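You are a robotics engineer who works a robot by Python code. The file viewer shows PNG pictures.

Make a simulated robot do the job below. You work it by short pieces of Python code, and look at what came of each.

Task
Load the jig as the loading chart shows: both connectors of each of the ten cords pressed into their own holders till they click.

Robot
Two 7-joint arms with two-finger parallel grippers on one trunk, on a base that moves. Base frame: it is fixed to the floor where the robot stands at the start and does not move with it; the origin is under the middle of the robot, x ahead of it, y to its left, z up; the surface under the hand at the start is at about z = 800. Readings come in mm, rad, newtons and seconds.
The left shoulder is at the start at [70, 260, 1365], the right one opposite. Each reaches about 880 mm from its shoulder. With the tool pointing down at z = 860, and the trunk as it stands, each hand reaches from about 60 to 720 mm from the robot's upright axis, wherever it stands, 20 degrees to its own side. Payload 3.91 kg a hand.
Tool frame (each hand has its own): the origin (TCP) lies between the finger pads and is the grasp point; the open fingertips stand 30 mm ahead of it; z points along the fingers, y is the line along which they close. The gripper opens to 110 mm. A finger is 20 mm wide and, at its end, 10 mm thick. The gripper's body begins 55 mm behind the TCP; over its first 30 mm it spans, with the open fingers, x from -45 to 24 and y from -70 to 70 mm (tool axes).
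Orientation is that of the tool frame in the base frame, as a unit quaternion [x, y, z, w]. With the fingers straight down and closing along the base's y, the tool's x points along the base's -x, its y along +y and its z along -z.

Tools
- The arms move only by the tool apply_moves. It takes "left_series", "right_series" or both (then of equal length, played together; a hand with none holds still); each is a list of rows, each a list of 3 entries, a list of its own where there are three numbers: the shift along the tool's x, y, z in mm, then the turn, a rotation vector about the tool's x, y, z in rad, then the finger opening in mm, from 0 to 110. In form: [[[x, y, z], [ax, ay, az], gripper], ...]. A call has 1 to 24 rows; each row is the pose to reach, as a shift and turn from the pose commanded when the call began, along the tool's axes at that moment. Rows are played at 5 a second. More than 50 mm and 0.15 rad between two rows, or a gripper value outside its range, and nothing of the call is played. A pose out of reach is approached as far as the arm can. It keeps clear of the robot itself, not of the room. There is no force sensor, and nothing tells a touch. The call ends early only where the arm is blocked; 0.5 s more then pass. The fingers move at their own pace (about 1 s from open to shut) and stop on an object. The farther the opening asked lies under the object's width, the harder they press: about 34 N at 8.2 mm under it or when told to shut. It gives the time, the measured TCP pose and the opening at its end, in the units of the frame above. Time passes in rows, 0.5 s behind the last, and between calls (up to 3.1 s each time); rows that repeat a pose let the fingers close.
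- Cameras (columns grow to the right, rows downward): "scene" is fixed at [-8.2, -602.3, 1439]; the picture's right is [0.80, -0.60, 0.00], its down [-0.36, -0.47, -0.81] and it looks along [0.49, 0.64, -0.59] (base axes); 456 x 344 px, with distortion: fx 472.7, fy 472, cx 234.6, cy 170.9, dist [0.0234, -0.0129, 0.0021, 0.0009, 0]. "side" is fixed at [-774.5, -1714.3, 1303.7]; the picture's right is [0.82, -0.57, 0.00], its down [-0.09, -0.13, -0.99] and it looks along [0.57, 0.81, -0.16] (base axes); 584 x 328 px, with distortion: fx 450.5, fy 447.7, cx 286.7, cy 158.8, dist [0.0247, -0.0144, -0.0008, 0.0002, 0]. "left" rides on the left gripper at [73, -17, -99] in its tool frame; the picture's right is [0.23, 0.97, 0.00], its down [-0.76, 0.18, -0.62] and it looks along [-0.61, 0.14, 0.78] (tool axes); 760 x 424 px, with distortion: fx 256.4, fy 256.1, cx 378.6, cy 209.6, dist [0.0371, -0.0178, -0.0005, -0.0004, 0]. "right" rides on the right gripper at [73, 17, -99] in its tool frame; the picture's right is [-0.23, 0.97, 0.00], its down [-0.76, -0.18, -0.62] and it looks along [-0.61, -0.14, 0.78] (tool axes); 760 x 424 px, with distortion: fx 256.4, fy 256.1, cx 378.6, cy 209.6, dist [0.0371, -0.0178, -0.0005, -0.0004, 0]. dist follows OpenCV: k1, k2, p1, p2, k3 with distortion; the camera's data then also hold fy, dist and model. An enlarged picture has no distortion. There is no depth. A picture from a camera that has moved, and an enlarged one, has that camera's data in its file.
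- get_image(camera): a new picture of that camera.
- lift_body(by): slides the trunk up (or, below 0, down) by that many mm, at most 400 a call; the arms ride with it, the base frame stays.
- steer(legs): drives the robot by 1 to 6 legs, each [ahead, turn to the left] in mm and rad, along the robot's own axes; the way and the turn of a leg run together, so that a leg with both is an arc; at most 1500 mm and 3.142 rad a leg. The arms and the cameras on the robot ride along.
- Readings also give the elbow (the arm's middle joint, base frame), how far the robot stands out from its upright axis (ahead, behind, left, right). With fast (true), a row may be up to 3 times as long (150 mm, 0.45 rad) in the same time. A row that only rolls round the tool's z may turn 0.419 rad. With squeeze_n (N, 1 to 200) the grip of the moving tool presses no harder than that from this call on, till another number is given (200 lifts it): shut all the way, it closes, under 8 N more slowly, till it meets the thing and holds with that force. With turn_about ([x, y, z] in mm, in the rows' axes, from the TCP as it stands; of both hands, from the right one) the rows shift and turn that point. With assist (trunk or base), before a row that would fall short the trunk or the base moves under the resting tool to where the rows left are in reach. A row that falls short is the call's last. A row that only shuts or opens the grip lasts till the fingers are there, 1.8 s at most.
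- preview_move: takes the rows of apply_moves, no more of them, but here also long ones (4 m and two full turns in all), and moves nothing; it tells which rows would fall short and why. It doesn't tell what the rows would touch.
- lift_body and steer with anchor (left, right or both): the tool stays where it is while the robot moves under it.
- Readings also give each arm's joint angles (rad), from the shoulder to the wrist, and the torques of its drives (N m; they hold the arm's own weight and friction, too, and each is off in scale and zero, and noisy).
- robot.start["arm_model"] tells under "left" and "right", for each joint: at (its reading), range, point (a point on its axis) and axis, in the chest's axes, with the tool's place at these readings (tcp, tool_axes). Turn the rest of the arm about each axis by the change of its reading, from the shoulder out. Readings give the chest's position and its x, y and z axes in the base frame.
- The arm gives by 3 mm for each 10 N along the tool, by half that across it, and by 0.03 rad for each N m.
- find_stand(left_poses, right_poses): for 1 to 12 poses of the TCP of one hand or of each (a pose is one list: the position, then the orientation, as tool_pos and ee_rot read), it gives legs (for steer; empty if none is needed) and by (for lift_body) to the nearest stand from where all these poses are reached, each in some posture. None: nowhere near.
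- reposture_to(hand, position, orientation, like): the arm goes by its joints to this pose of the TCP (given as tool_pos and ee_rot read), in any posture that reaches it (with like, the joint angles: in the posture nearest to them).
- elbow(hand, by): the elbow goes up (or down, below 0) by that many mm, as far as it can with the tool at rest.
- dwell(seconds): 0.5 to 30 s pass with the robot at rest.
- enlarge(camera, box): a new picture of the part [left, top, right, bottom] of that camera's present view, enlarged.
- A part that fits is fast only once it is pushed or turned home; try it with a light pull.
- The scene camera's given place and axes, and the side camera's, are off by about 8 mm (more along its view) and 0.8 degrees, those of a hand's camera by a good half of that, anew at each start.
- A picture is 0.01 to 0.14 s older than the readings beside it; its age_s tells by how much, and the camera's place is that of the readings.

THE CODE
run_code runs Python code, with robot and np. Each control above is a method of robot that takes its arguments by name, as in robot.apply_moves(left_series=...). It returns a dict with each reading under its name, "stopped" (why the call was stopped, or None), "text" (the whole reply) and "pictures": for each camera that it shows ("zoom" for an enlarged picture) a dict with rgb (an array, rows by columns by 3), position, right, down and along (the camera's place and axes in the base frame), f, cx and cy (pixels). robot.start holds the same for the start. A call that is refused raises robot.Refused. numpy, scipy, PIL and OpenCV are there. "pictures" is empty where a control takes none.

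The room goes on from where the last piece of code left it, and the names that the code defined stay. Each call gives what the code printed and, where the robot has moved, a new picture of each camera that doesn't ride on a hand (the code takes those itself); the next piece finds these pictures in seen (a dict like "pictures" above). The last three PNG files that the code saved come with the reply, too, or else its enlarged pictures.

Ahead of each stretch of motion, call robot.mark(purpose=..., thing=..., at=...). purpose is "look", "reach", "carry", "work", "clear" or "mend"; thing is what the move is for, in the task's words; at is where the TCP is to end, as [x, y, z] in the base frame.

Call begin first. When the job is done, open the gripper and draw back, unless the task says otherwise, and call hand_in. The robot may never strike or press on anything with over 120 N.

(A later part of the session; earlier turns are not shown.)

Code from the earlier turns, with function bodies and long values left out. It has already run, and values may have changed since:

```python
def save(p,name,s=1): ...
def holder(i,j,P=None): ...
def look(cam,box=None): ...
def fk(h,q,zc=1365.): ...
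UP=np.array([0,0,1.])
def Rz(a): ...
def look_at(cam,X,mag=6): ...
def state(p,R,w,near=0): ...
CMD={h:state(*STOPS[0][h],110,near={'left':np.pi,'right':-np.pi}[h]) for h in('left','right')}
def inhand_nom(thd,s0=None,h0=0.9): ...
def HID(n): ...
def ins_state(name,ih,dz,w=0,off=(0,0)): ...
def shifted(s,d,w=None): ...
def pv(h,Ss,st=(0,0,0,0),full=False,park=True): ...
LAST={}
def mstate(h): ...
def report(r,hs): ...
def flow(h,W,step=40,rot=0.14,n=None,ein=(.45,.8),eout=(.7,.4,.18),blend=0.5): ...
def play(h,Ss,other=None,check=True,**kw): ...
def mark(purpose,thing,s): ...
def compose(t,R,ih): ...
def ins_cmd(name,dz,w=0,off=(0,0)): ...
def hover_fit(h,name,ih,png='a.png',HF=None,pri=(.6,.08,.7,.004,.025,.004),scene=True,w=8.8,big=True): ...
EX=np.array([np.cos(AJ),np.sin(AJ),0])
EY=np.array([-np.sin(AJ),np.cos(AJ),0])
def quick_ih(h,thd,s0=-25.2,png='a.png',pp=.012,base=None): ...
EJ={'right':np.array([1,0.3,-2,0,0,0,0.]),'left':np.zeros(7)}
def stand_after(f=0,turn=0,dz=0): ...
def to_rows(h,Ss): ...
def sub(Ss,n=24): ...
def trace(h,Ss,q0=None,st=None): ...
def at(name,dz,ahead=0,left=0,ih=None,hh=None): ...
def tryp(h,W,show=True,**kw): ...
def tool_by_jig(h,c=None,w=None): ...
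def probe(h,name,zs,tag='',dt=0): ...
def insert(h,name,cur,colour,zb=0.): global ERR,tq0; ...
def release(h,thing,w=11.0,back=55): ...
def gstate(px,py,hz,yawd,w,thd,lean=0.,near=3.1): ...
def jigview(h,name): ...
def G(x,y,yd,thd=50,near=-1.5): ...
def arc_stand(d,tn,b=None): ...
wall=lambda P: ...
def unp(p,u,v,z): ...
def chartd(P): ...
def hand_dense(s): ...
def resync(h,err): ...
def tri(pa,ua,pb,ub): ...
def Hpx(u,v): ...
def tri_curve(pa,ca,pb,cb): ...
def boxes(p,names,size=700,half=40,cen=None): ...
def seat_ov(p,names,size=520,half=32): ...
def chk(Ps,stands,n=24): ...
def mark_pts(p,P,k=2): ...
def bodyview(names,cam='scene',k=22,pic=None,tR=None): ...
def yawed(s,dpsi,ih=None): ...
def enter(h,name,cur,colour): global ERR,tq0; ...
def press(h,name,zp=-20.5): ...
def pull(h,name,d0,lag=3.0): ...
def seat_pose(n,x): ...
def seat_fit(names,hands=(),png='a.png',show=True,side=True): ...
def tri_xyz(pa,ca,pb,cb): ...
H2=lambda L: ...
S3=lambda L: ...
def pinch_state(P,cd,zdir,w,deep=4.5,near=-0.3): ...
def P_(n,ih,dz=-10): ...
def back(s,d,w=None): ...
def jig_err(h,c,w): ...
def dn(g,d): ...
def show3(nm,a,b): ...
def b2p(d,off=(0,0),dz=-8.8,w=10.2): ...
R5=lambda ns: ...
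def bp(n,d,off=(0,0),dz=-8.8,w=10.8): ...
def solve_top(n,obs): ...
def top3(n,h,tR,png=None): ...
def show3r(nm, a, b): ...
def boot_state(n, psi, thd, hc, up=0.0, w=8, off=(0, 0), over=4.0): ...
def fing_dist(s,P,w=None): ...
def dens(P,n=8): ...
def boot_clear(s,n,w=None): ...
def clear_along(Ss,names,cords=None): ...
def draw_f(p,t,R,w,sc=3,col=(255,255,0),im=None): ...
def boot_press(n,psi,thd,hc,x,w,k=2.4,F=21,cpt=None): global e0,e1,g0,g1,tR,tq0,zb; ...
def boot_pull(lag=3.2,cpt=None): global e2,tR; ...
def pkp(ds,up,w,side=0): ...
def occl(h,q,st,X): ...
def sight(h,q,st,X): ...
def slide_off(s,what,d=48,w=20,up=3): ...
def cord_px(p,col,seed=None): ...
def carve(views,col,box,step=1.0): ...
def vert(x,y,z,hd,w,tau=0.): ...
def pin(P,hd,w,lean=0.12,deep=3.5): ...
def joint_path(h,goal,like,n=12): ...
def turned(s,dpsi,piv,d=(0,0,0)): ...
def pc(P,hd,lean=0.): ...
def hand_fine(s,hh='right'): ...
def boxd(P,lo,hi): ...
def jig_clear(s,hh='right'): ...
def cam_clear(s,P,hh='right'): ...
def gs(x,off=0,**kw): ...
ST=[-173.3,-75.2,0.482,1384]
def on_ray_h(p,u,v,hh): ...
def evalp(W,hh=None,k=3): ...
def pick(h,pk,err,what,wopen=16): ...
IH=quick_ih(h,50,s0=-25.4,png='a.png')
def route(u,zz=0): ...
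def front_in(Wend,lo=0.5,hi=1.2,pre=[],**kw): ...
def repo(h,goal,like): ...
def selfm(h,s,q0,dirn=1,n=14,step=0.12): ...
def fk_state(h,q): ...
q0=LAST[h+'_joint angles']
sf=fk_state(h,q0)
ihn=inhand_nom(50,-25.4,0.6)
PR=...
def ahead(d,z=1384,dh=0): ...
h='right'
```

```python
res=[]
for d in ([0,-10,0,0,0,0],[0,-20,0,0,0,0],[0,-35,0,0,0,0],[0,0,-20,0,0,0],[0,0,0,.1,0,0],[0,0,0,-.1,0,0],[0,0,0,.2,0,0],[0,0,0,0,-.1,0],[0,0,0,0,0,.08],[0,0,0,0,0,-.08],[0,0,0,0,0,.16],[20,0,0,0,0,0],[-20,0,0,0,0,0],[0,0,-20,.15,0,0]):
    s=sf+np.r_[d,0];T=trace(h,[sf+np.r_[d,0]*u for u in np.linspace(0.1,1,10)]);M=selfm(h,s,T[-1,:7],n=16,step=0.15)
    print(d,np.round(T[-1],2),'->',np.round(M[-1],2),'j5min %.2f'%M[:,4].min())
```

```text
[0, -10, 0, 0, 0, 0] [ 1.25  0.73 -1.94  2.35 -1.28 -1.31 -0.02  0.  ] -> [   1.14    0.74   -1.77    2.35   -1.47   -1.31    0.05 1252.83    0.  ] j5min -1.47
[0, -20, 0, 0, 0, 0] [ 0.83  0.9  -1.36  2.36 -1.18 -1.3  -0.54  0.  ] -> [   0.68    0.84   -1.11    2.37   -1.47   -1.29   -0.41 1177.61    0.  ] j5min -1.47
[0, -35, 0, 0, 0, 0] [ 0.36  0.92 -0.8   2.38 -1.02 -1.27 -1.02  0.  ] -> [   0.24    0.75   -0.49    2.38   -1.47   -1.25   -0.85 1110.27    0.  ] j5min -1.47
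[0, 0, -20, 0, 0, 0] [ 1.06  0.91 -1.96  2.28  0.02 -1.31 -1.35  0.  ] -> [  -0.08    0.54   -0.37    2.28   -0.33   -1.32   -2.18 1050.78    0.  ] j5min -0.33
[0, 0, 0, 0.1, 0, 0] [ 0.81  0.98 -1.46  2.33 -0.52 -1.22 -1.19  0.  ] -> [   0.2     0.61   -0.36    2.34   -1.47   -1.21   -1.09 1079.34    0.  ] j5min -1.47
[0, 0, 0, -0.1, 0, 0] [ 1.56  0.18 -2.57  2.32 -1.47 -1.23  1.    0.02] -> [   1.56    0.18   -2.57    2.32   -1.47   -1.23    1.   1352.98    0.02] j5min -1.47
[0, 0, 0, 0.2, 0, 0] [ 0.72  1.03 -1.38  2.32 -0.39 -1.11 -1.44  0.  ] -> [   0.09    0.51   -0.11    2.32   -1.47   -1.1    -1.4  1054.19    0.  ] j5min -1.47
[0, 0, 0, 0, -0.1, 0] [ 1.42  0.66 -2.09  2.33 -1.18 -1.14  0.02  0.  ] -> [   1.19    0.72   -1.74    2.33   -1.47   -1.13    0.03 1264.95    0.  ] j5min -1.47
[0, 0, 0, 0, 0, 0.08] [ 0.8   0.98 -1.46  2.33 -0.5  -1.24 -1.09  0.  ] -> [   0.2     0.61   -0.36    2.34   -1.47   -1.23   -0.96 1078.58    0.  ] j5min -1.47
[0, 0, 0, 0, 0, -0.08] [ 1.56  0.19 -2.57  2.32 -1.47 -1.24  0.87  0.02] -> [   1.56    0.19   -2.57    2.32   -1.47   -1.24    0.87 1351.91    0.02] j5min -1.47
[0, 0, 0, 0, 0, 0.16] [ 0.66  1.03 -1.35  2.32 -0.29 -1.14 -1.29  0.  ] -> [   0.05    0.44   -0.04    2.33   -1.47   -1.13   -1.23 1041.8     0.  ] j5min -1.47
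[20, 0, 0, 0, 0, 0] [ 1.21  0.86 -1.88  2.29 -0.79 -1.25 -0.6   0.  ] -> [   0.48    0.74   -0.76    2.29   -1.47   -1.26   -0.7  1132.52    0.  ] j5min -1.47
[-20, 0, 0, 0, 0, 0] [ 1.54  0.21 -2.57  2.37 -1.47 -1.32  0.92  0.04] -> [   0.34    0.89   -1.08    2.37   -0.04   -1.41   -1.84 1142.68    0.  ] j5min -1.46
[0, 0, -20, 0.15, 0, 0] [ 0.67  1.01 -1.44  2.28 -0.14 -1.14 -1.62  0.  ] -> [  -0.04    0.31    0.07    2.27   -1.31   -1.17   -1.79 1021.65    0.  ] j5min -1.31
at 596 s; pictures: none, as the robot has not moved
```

```python
tg=at('D2',42,-4,15)
def rt(dpsi,z): return [np.array([346,-86,z+8,0.5+dpsi,0.75,0,0.]),np.array([334,-35,z,0.45+dpsi*0.8,0.84,0,0.]),np.array([322,20,z-4,0.28+dpsi*0.3,0.9,0,0.]),at('D2',66,-10,6),tg]
for z in(965,950):
    for dpsi in(-0.05,0.03,0.1,0.18,0.26):
        o=[]
        for kw in(dict(step=30,rot=0.11),dict(step=20,rot=0.07)):
            Ss=flow(h,rt(dpsi,z),**kw);o.append(pv(h,sub(Ss),park=False))
        T=trace(h,Ss);print(z,dpsi,len(Ss),o,np.round(T[-1,:7],2),np.round(np.abs(np.diff(T[:,:7],axis=0)).max(),2))
```

```text
965 -0.05 14 ['R1,2,3,4,5,6,7,8,9:the arm ca', 'R2,3,4,5,6,7,8,9,10,11:j3, 5'] [ 1.39 -0.4  -2.56  1.56 -1.46 -0.72  1.13] 0.09
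965 0.03 14 ['R2,3,4,5,6,7,8,9:j3, 5', 'ok'] [ 0.72  0.21 -1.39  1.67 -0.81 -1.79 -0.7 ] 0.58
965 0.1 14 ['R1,2:the arm ca', 'R2,3:the arm ca'] [ 0.73  0.22 -1.42  1.68 -0.73 -1.78 -0.75] 0.76
965 0.18 15 ['R2,3:the arm ca', 'R2,3,4,5:the arm ca'] [ 0.38  0.01 -1.28  1.44  1.47 -1.02 -3.  ] 1.2
965 0.26 17 ['R2,3,4:the arm ca', 'R2,3,4,5,6,7:the arm ca'] [ 0.38  0.01 -1.28  1.44  1.47 -1.02 -3.  ] 1.12
950 -0.05 14 ['R2,3,4,5,6,7,8:j3, 5', 'R3,4,5,6,7,8,9,10,11:j3, 5'] [ 1.39 -0.4  -2.56  1.56 -1.46 -0.72  1.13] 0.1
950 0.03 14 ['R1:the arm ca', 'R1,2:the arm ca'] [ 0.72  0.21 -1.39  1.68 -0.8  -1.79 -0.7 ] 0.68
950 0.1 14 ['R1,2:the arm ca', 'R1,2,3:the arm ca'] [ 0.7   0.2  -1.35  1.66 -0.89 -1.8  -0.65] 1.0
950 0.18 15 ['R1,2,3:the arm ca', 'R2,3,4,5:the arm ca'] [ 0.38  0.01 -1.28  1.44  1.47 -1.02 -3.  ] 1.32
950 0.26 17 ['R1,2,3,4,5:the arm ca', 'R2,3,4,5,6,7:the arm ca'] [ 0.38  0.01 -1.28  1.44  1.47 -1.02 -3.  ] 1.21
at 596 s; pictures: scene, side
```

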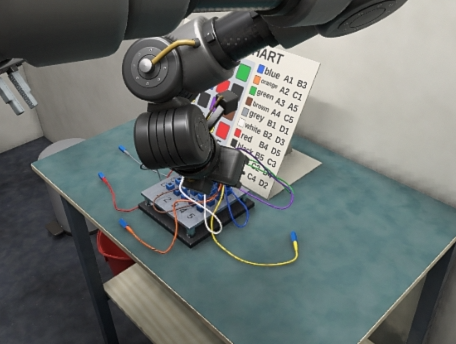

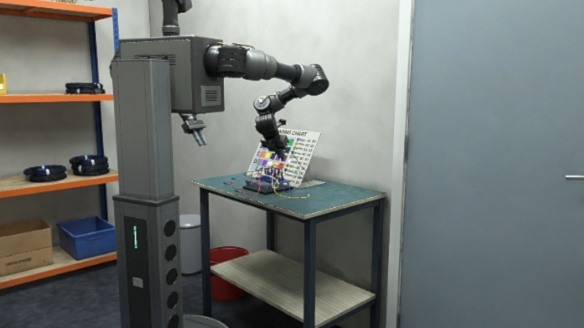

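```python
Wb=[np.array([347,-91,976,0.54,0.62,0,0.]),np.array([340,-84,955,0.8,0.55,0,0.])]
Ss=tryp(h,Wb,rot=0.1);sB=Ss[-1];T=trace(h,Ss);print(np.round(T,2));print(np.round(selfm(h,sB,T[-1,:7],n=10,step=0.15),2))
Sf=flow(h,Wb+[np.array([325,0,952,0.35,0.9,0,0.]),at('D2',66,-10,6),tg],rot=0.1);print(pv(h,sub(Sf),park=False),np.round(trace(h,Sf)[-1],2))
```

```text
7 ok q3 max -1.88 j5 min -1.20 j6 min -1.25 j2 min 0.63 end [ 1.22  0.9  -1.88  2.23 -0.7  -0.92 -0.97]
[[ 1.39  0.63 -2.12  2.33 -1.2  -1.25  0.06  0.  ]
 [ 1.33  0.75 -2.    2.31 -1.04 -1.16 -0.28  0.  ]
 [ 1.29  0.82 -1.93  2.29 -0.9  -1.08 -0.54  0.  ]
 [ 1.25  0.87 -1.9   2.26 -0.79 -1.01 -0.77  0.  ]
 [ 1.23  0.89 -1.89  2.25 -0.73 -0.96 -0.89  0.  ]
 [ 1.22  0.9  -1.88  2.24 -0.71 -0.93 -0.95  0.  ]
 [ 1.22  0.9  -1.88  2.23 -0.7  -0.92 -0.97  0.  ]]
[[   1.22    0.9    -1.88    2.23   -0.7    -0.92   -0.97 1285.1     0.  ]
 [   1.15    0.91   -1.77    2.23   -0.76   -0.92   -0.98 1271.55    0.  ]
 [   1.07    0.92   -1.66    2.23   -0.82   -0.93   -0.99 1258.08    0.  ]
 [   0.99    0.92   -1.54    2.23   -0.89   -0.93   -1.   1244.6     0.  ]
 [   0.91    0.92   -1.43    2.23   -0.95   -0.93   -1.01 1231.04    0.  ]
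 [   0.84    0.91   -1.32    2.23   -1.01   -0.94   -1.02 1217.32    0.  ]
 [   0.76    0.9    -1.21    2.23   -1.07   -0.94   -1.03 1203.34    0.  ]
 [   0.69    0.88   -1.1     2.23   -1.14   -0.95   -1.04 1189.04    0.  ]
 [   0.62    0.85   -0.99    2.22   -1.21   -0.95   -1.04 1174.4     0.  ]
 [   0.55    0.82   -0.88    2.22   -1.28   -0.96   -1.05 1159.41    0.  ]]
ok [ 0.66  0.16 -1.24  1.63 -1.13 -1.83 -0.51  0.  ]
at 596 s; pictures: scene, side
```

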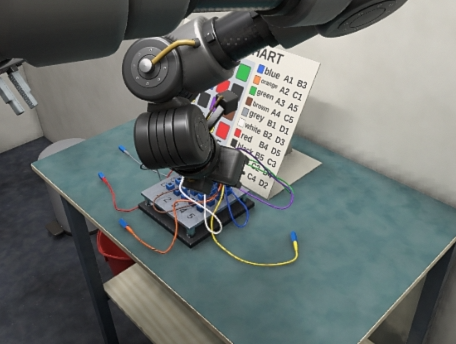

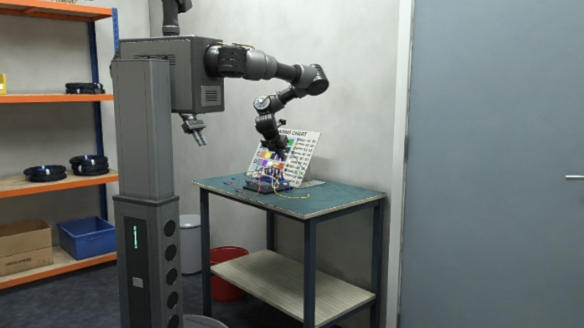

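```python
_play=play
def play(h,Ss,other=None,check=True,**kw):
    o='left' if h=='right' else 'right';r=None
    if check:
        t=robot.preview_move(**{h+'_series':to_rows(h,sub(Ss))},**({o+'_series':to_rows(o,sub(other))} if other is not None else {}))['text']
        if 'every row' not in t: raise RuntimeError(t)
    nch=int(np.ceil(len(Ss)/24));cuts=np.round(np.linspace(0,len(Ss),nch+1)).astype(int)
    for i,j in zip(cuts[:-1],cuts[1:]):
        a={h+'_series':to_rows(h,Ss[i:j])}
        if other is not None: a[o+'_series']=to_rows(o,other[i:j])
        r=robot.apply_moves(**a,**kw);CMD[h]=np.array(Ss[j-1])
        if other is not None: CMD[o]=np.array(other[j-1])
        if r['stopped'] or 'out of reach' in r['text']:
            report(r,[h]);raise RuntimeError(str(r['stopped'])+' '+' '.join(l for l in r['text'].split('\n') if 'out of reach' in l))
    report(r,[h]+([o] if other is not None else []));return r
mark('carry','purple connector to D2',tg)
play(h,Ss)
def rt2(y,dpsi,z=952): return [np.array([325,y,z,0.35+dpsi,0.9,0,0.]),at('D2',66,-10,6),tg]
for y in(-30,-15,0,15):
    print(y,[pv(h,sub(flow(h,rt2(y,dp),rot=0.1,step=30)),park=False) for dp in(-0.1,0,0.1,0.2)])
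```

```text
t=597.8 right tip [343.49 -81.9  955.48] err [3.49 2.1  0.48] [0.0009, -0.0031, 0.0074] w 7.6 q [ 1.18  0.91 -1.82  2.23 -0.73 -0.91 -0.98] chest 1383.9
-30 ['ok', 'ok', 'ok', 'R4,5,6,7,8:the arm ca']
-15 ['ok', 'ok', 'ok', 'ok']
0 ['ok', 'ok', 'ok', 'ok']
15 ['ok', 'ok', 'ok', 'ok']
at 598 s; pictures: scene, side
```

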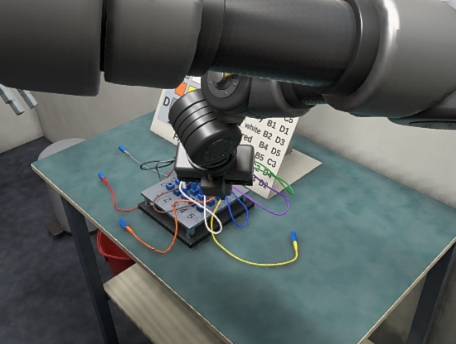

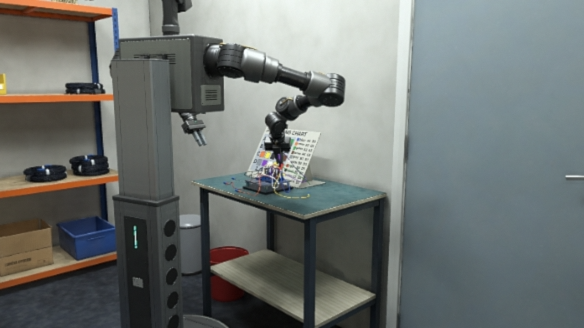

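```python
play(h,flow(h,rt2(0,0.04),rot=0.1,step=30))
e,tR=jig_err(h,holder(2.5,2),8.8);EJ[h]=e
pH=look('right');pS=look('scene')
save(pH,'a.png',2);save(look_at('right',holder(3,1)+[0,0,20],2.5),'b.png',2);save(look_at('scene',holder(3,1.5)+[0,0,20],5),'c.png',2.5)
```

```text
t=600.8 right tip [331.29  94.57 920.49] err [1.94 2.97 2.89] [0.0019, -0.0049, 0.0029] w 7.6 q [ 0.7   0.2  -1.33  1.66 -0.9  -1.79 -0.65] chest 1385.0
jig fit [36] 0.35 err [1.23 2.91 2.69] [0.0009, -0.0046, 0.0044]
at 601 s; pictures: scene, side, a.png, b.png, c.png
```

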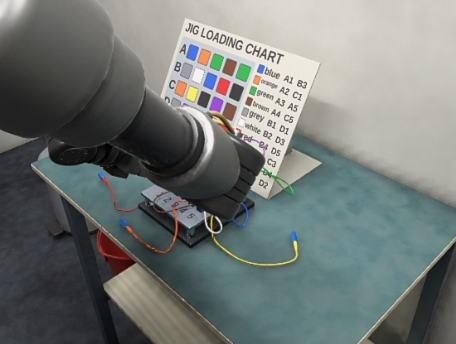

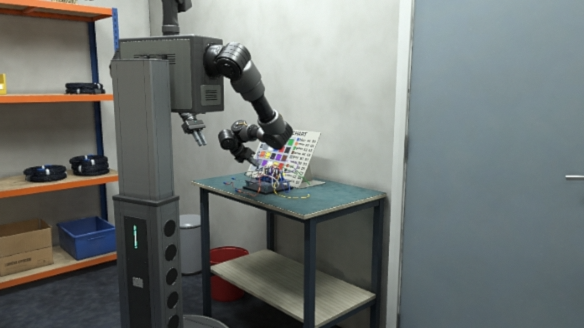

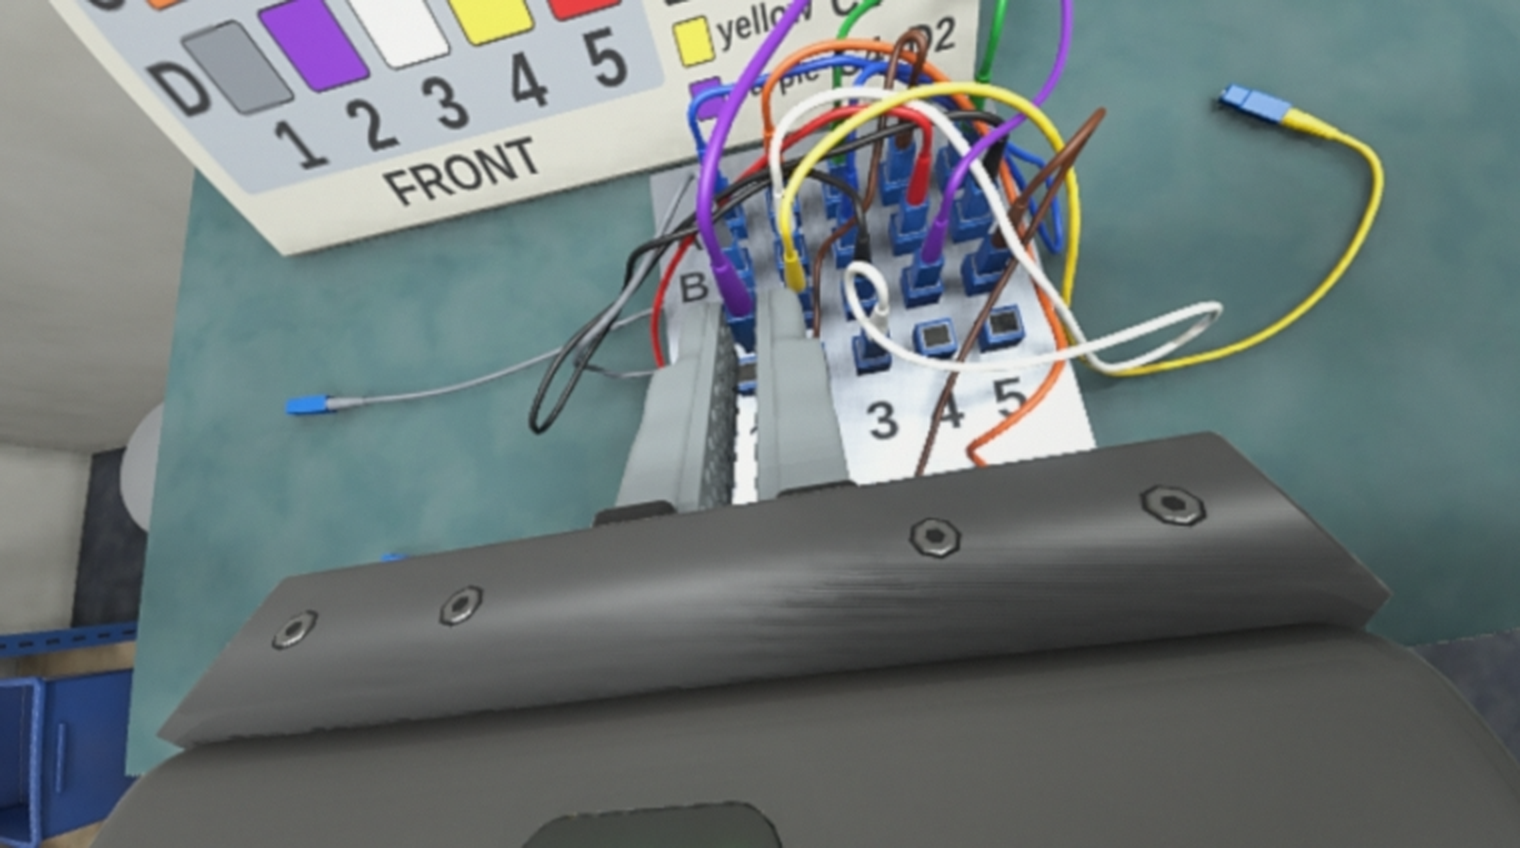

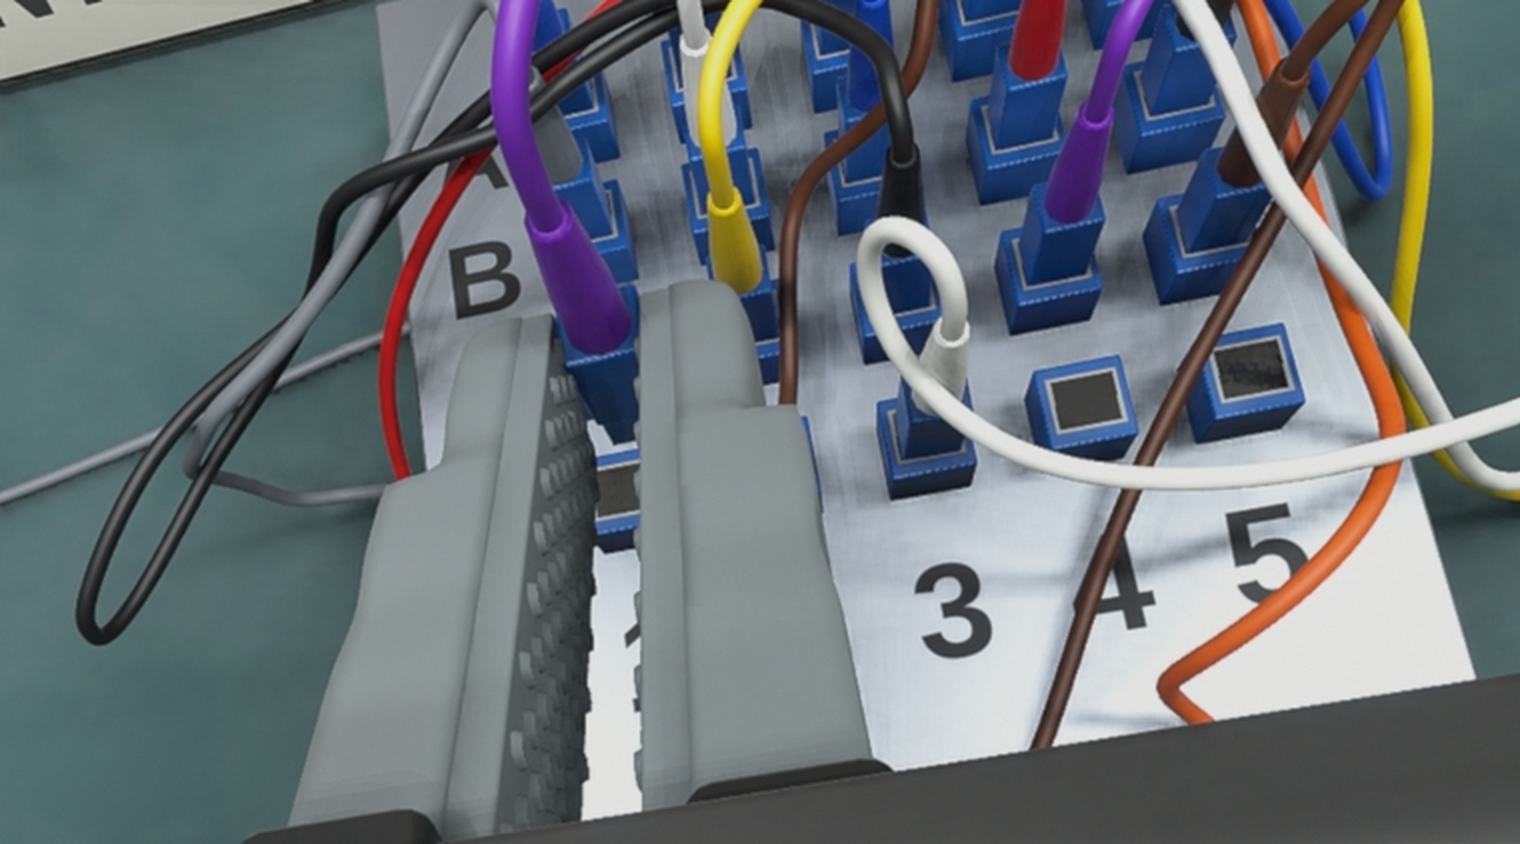

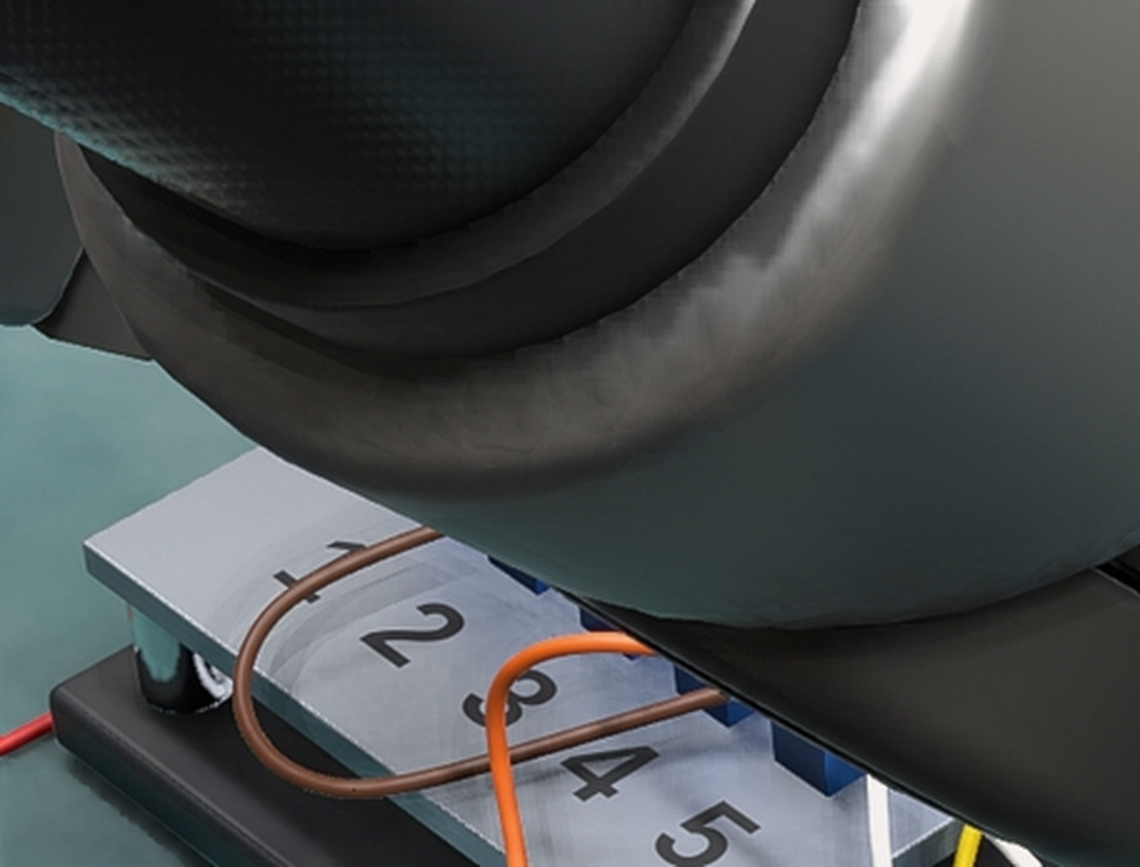

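```python
mark('carry','purple connector to D2',at('D2',4,0,11.5))
r=robot.elbow(hand=h,by=55);report(r,[h]);print(r['right_elbow'])
e,tR=jig_err(h,holder(2.5,2),8.8);EJ[h]=e
Ss=flow(h,[at('D2',18,-1,15.5),at('D2',4,0,12)],step=16)
play(h,Ss)
IH,cur=hover_fit(h,'D2',IH)
save(look_at('scene',holder(3,1)+[0,0,12],6),'b.png',2.5);save(look_at('right',holder(3,1)+[0,0,15],3),'c.png',2)
```

```text
t=602.5 right tip [331.31  94.26 920.52] err [1.96 2.66 2.92] [0.0024, -0.0061, 0.0028] w 7.6 q [ 0.92  0.22 -1.92  1.71  0.42 -1.76 -1.43] chest 1384.5
[299.3, -188.9, 1150.4]
jig fit [36] 0.36 err [1.29 2.65 2.72] [0.0015, -0.0059, 0.0043]
t=604.0 right tip [337.11  93.02 880.84] err [1.69 2.94 2.77] [0.0017, -0.0066, 0.0058] w 7.6 q [ 0.87  0.21 -1.93  1.6   0.41 -1.66 -1.4 ] chest 1384.5
tool corr [-1.21 -0.75  0.52] [-0.0007, -0.001, 0.0005] [40, 8] 0.46
in hand d [ 0.5  -0.03 -0.05] [-0.001, 0.007, 0.003] depth -0.04 [53, 80, 28] 0.27 slant 51.18 deg, finger corner s -26.51 h 0.72, nose y -0.14, yaw -0.26 roll 0.05
NOSE from D2 ahead -0.80 left 11.70 up 4.08 | tilt about ahead 0.002 left -0.001 up 0.003
at 604 s; pictures: scene, side, a.png, b.png, c.png
```

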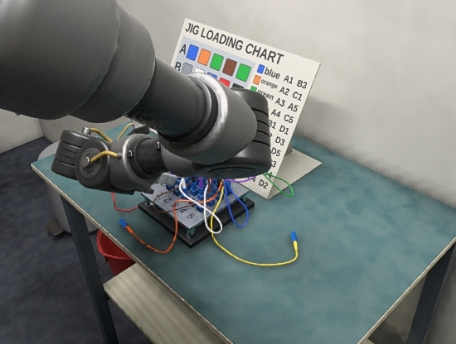

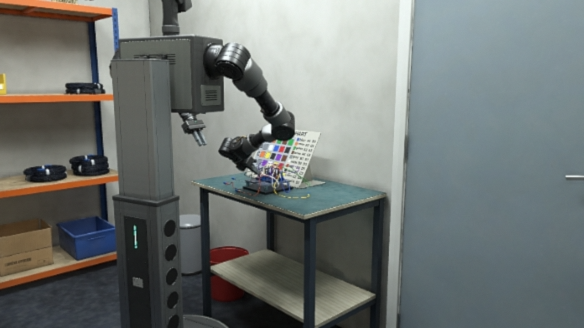

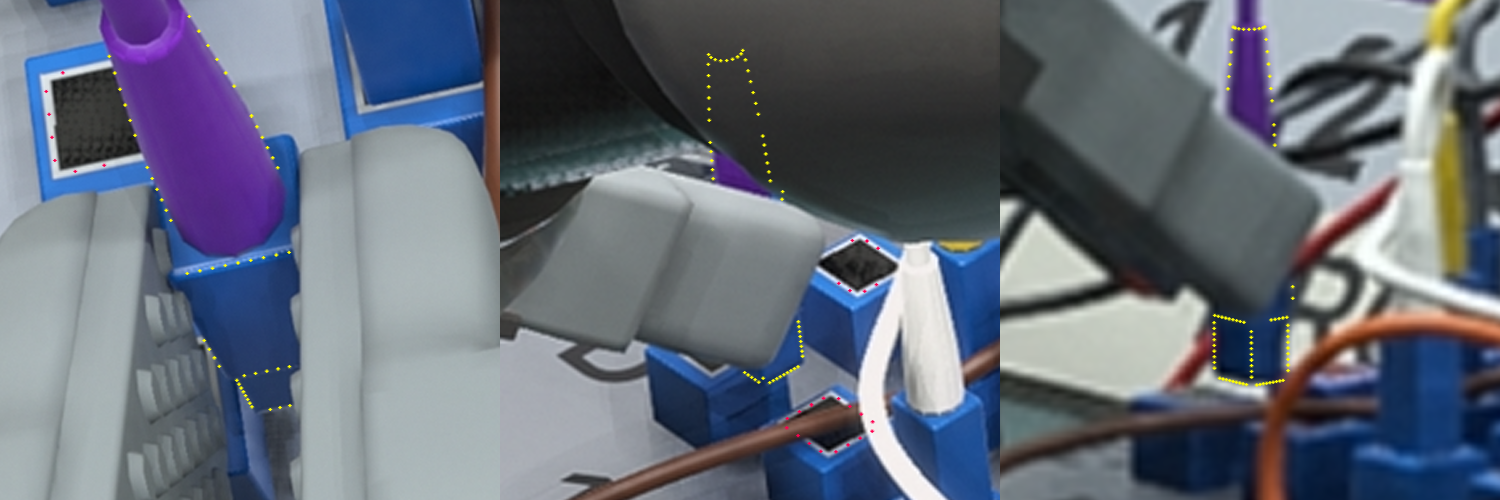

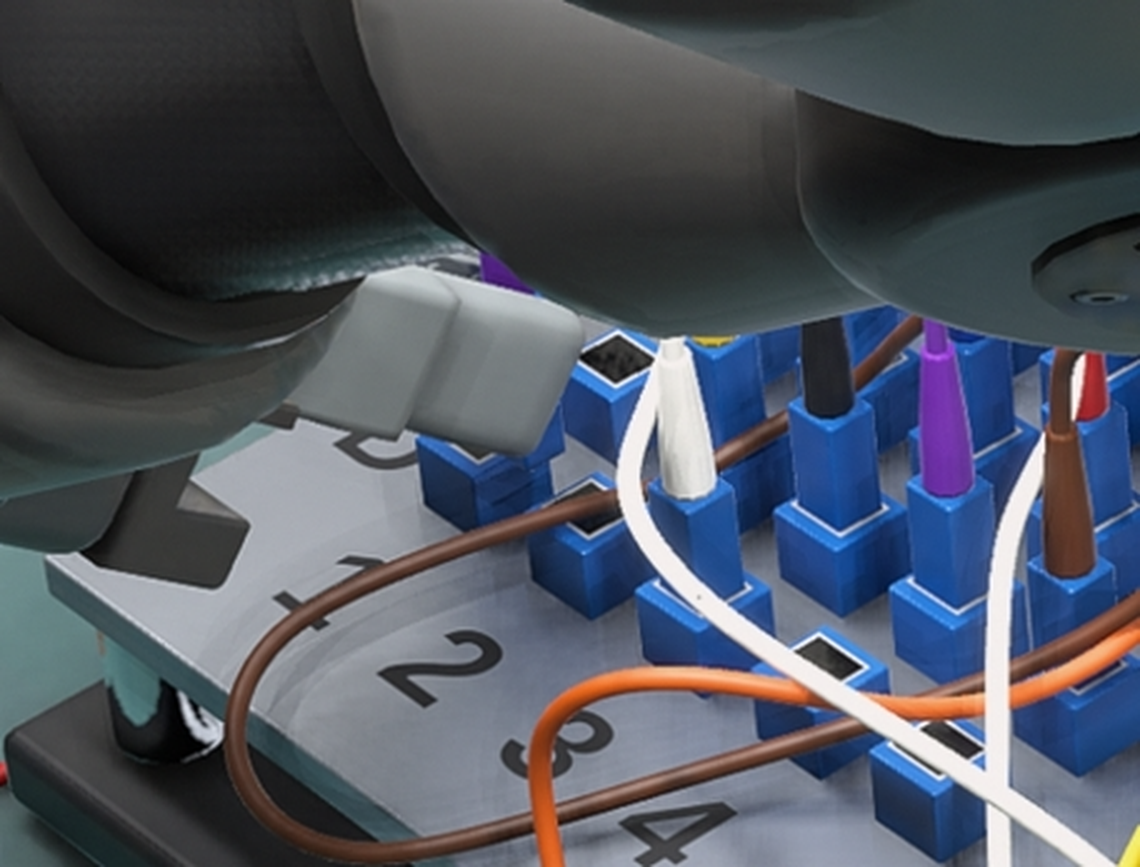

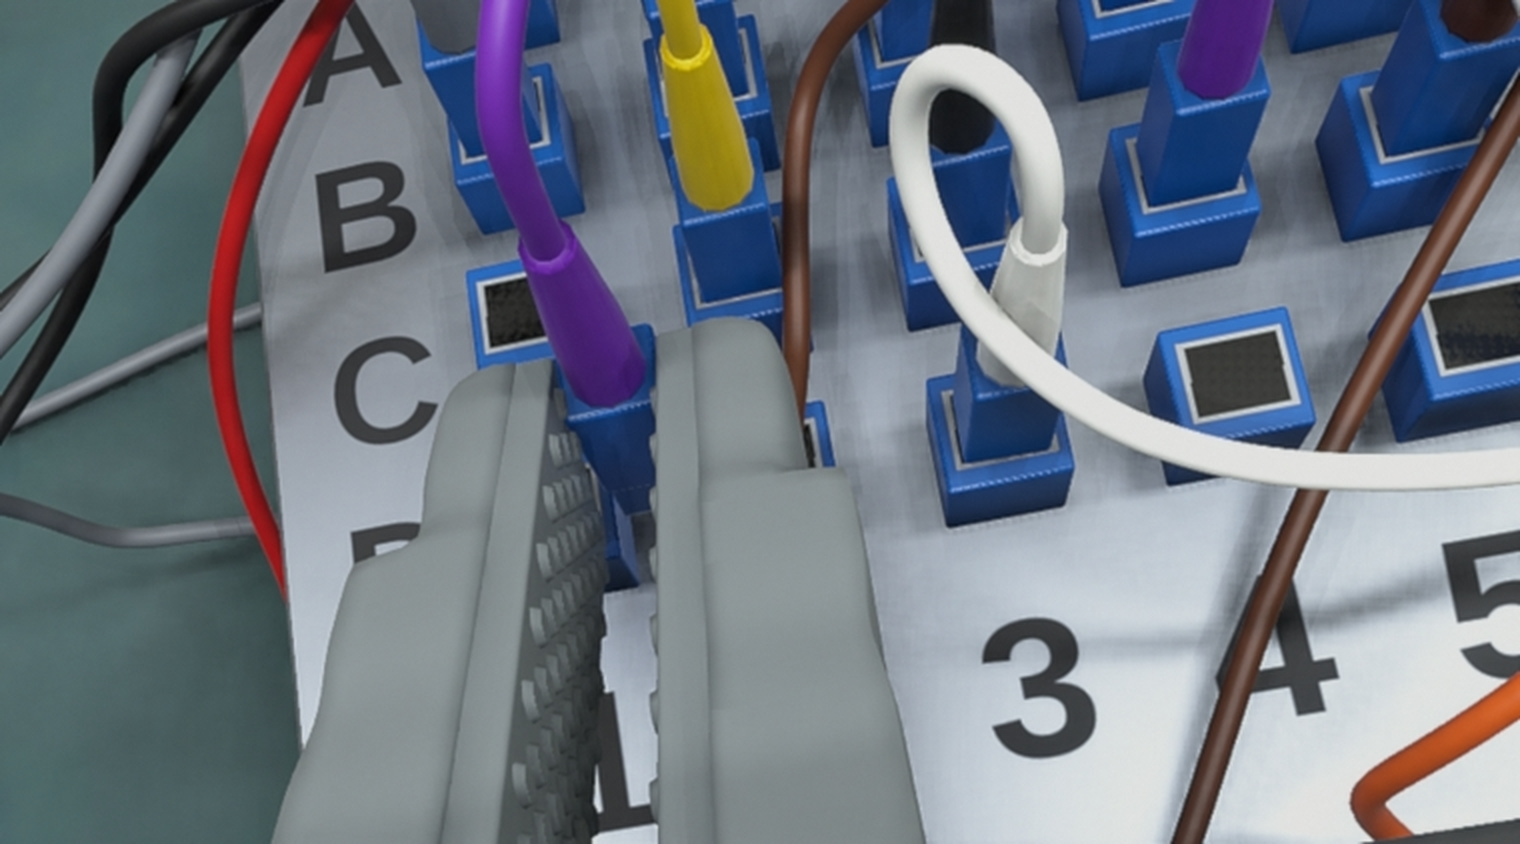

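```python
ERR=cur-CMD[h];ERR[6]=0
mark('work','purple connector pushes the brown leg off D2',ins_cmd('D2',1.0))
m0=mstate(h)-CMD[h]
play(h,[ins_cmd('D2',z,0,(0,l)) for z,l in((2.6,11),(1.7,9.5),(1.5,8))],check=False)
dz=(mstate(h)-CMD[h]-m0);print('drift',dz[:3]);ERR[:3]+=dz[:3]
play(h,[ins_cmd('D2',1.05,0,(0,l)) for l in(6,2.5,-1.5,-3.6,-3.6,-1.5,0.3)],check=False)
IH,cur=hover_fit(h,'D2',IH)
save(look_at('scene',holder(3,1)+[0,0,12],6),'b.png',2.5);save(look_at('right',holder(3,1)+[0,0,15],3),'c.png',2)
```

```text
t=605.1 right tip [339.07  89.38 878.76] err [2.37 2.82 3.26] [-0.004, -0.0061, 0.0049] w 7.6 q [ 0.87  0.22 -1.93  1.59  0.41 -1.66 -1.39] chest 1384.5
drift [ 0.68 -0.12  0.49]
t=607.0 right tip [338.05  82.68 877.82] err [1.04 3.63 3.26] [-0.0032, -0.0037, 0.0065] w 7.6 q [ 0.88  0.23 -1.95  1.61  0.41 -1.66 -1.37] chest 1384.5
tool corr [-1.73 -1.49 -0.16] [-0.0005, -0.0162, 0.0001] [48, 16] 0.26
in hand d [ 0.54 -0.06 -0.31] [-0.0, 0.014, -0.003] depth 1.25 [53, 86, 42] 0.34 slant 50.40 deg, finger corner s -27.01 h 0.94, nose y -0.26, yaw -0.44 roll 0.05
NOSE from D2 ahead -0.39 left 0.82 up -1.28 | tilt about ahead 0.002 left -0.032 up -0.005
at 607 s; pictures: scene, side, a.png, b.png, c.png
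```

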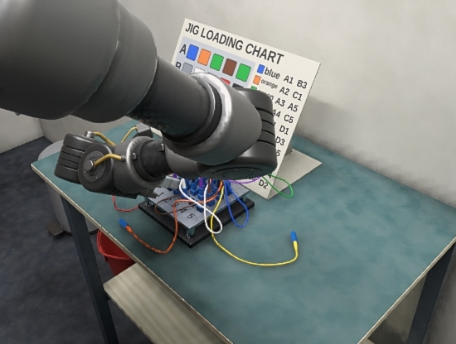

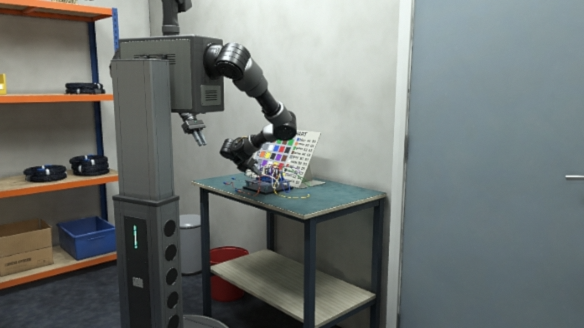

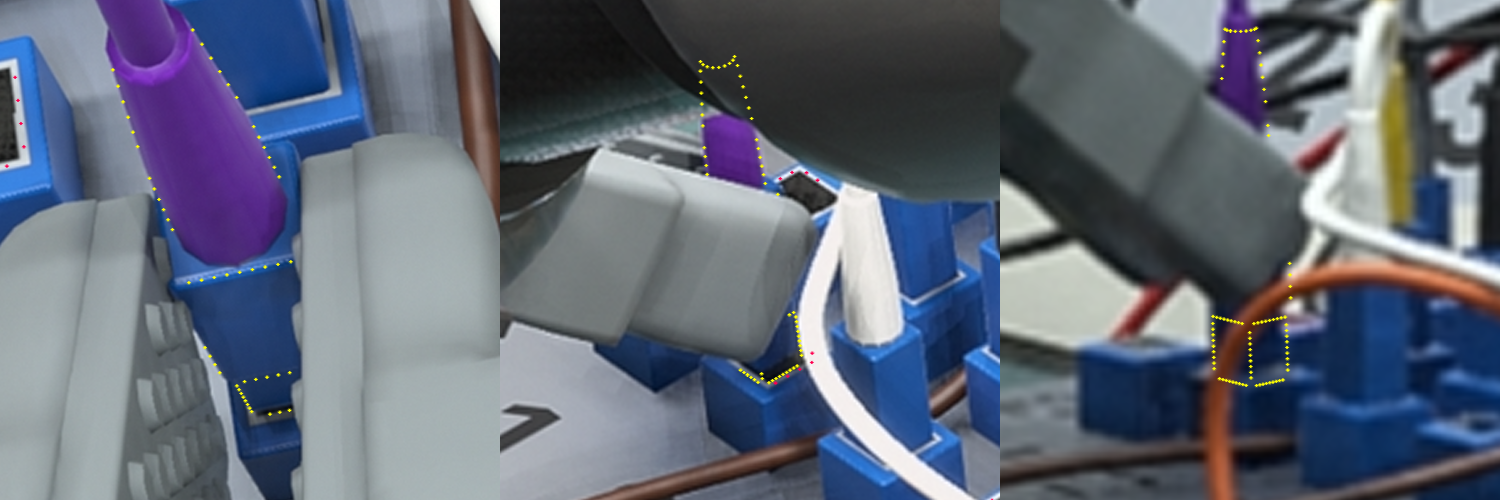

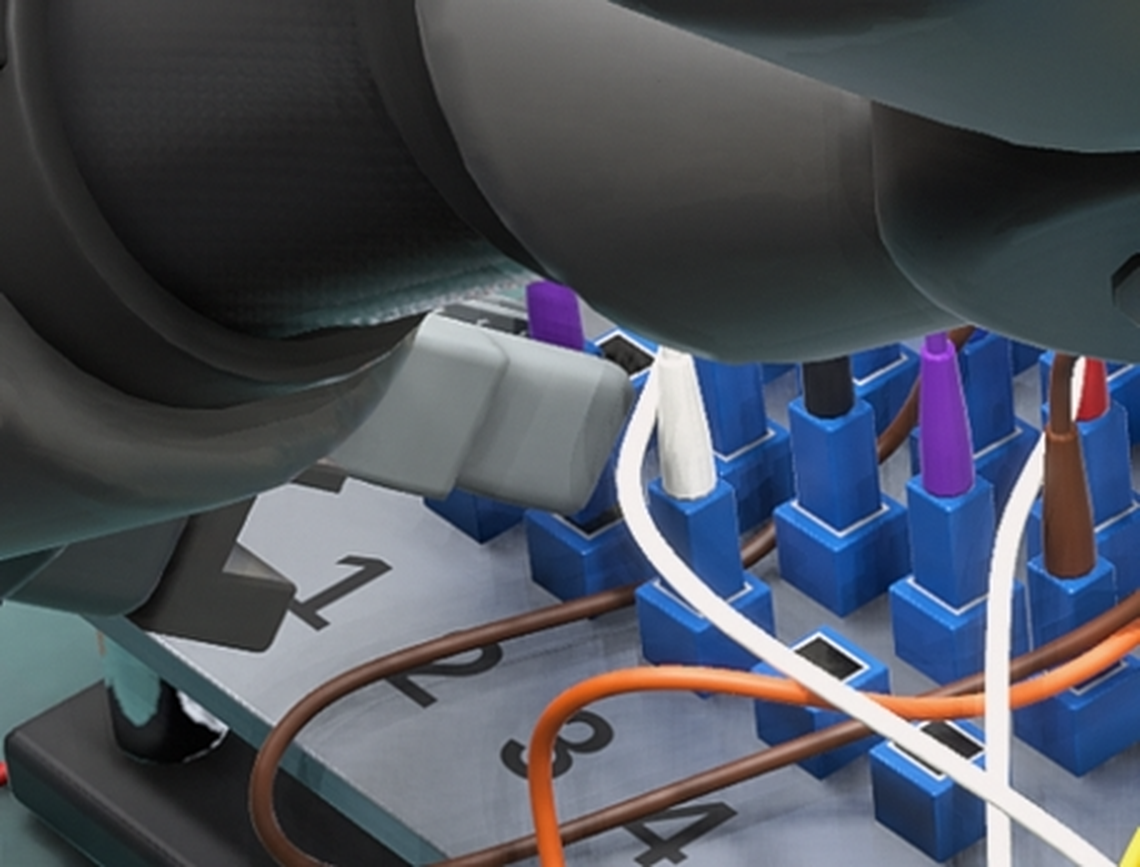

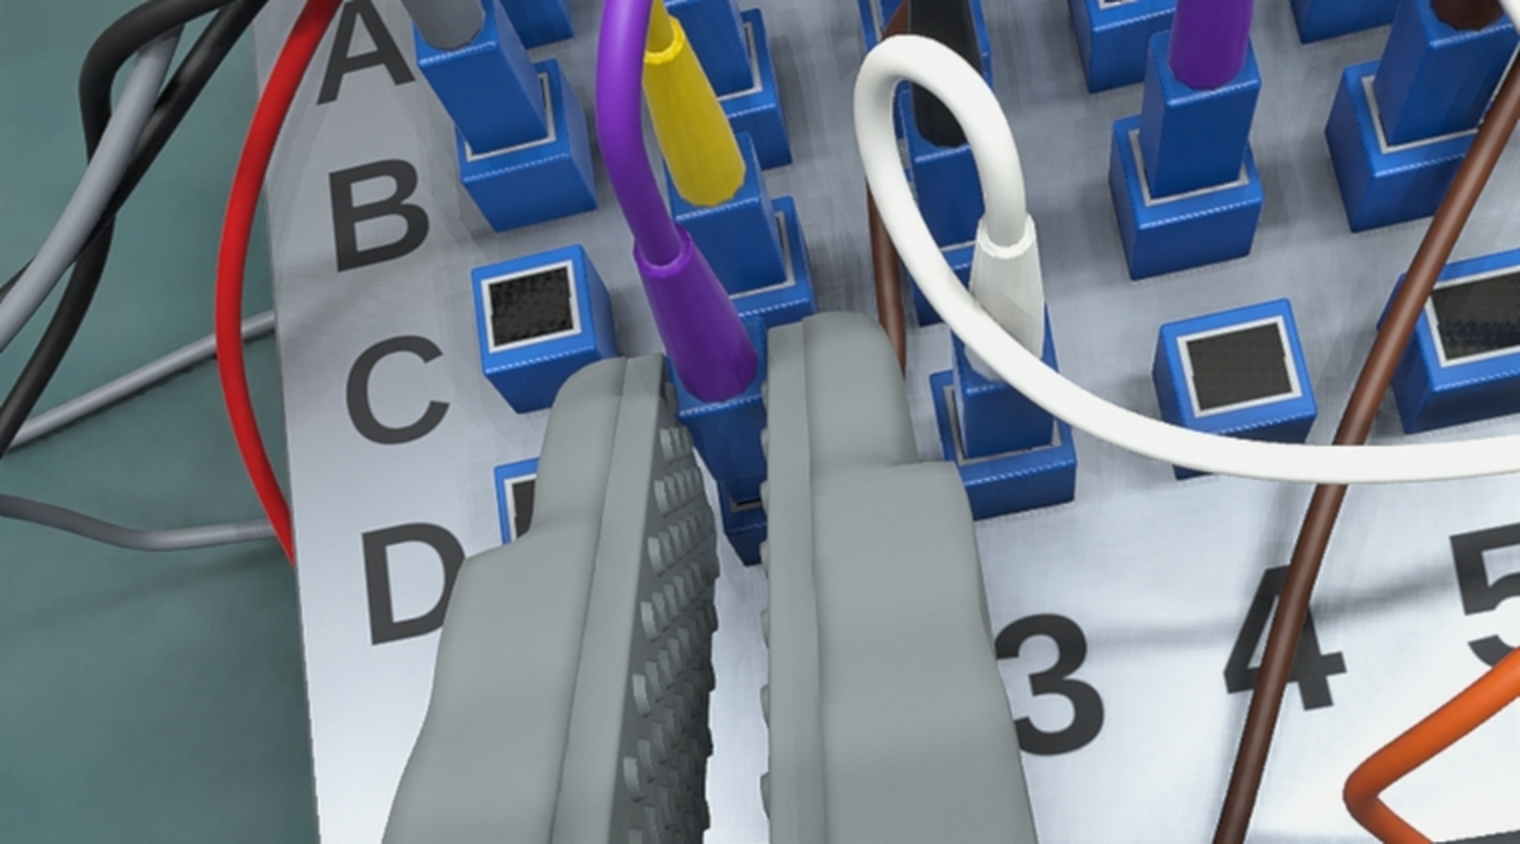

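```python
IH0=inhand_nom(51.18,-26.51,0.72)
e,tR=jig_err(h,holder(2.5,2),8.8)
IH=quick_ih(h,51.18,s0=-26.51,png='b.png',base=IH0)
o,C=compose(*tR,IH);d=o-holder(*HID('D2'));print('nose',d@EX,d@EY,d[2])
IH2,cur2=hover_fit(h,'D2',IH,scene=False)
```

```text
jig fit [49] 0.46 err [-0.39  2.15  3.39] [-0.0038, -0.0025, 0.006]
in hand [48] 0.27 slant 51.57 deg, finger corner s -27.25 h 0.96, nose y -0.00, yaw -0.01 roll 0.02
nose -1.4007804791725023 0.44772767451180906 -0.09571237731859128
tool corr [-1.72 -1.49 -0.15] [-0.0005, -0.0154, 0.0001] [48, 16] 0.26
in hand d [-0.52 -0.07  0.01] [-0.001, 0.022, -0.008] depth -0.39 [52, 84] 0.26 slant 50.31 deg, finger corner s -26.66 h 0.80, nose y -0.22, yaw -0.45 roll 0.05
NOSE from D2 ahead -1.14 left 0.62 up 0.56 | tilt about ahead 0.002 left -0.032 up -0.005
at 607 s; pictures: a.png, b.png
```

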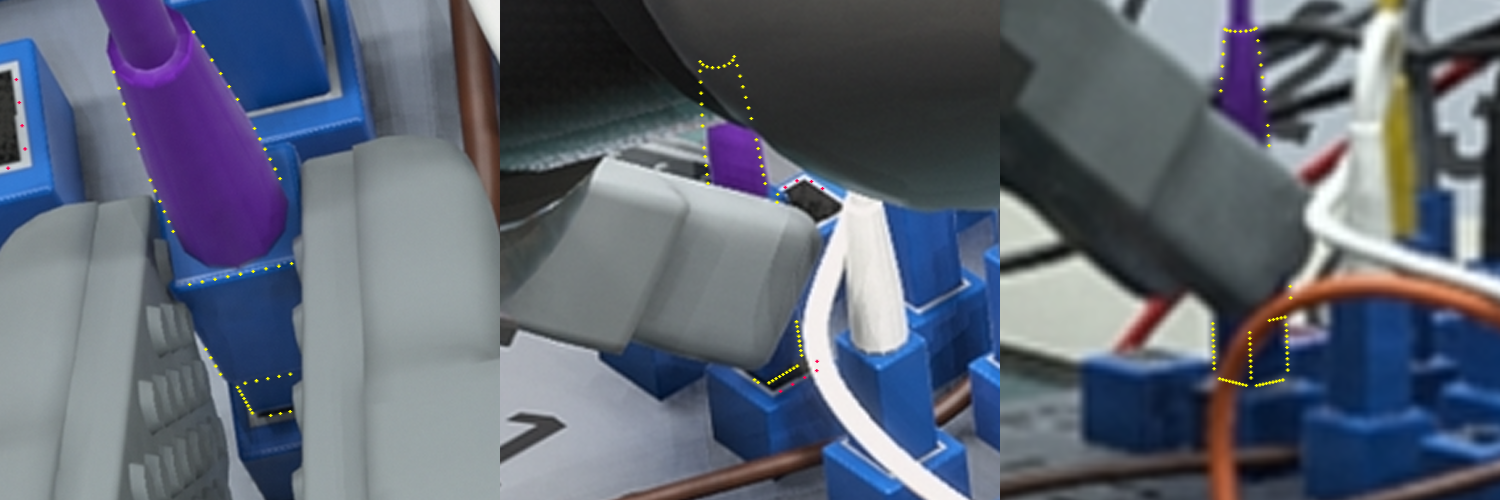

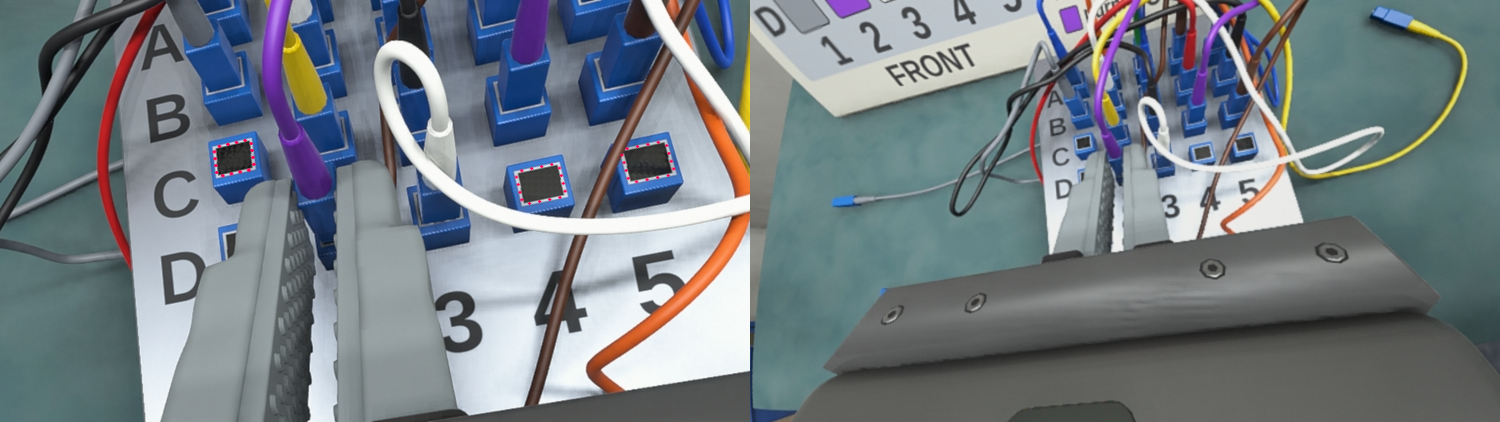

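```python
mark('work','purple connector into D2',shifted(CMD[h],[0,0,-10]))
d=1.25*EX-0.6*EY+0.6*UP
play(h,[shifted(CMD[h],d*0.6),shifted(CMD[h],d)],check=False)
IH,cur=hover_fit(h,'D2',inhand_nom(51,-26.7,0.8))
```

```text
t=607.8 right tip [340.43  83.26 878.69] err [2.09 4.64 3.53] [-0.0037, -0.0061, 0.0068] w 7.6 q [ 0.88  0.23 -1.94  1.61  0.41 -1.66 -1.38] chest 1384.5
tool corr [-1.34 -1.92 -0.41] [-0.0009, -0.0096, 0.0002] [48, 16] 0.4
in hand d [-0.28 -0.11 -0.04] [-0.001, 0.024, -0.013] depth -0.26 [51, 71, 26] 0.42 slant 49.61 deg, finger corner s -26.35 h 0.70, nose y -0.37, yaw -0.76 roll 0.02
NOSE from D2 ahead 1.72 left 0.59 up 1.31 | tilt about ahead 0.008 left -0.037 up -0.006
at 608 s; pictures: scene, side, a.png, b.png
```

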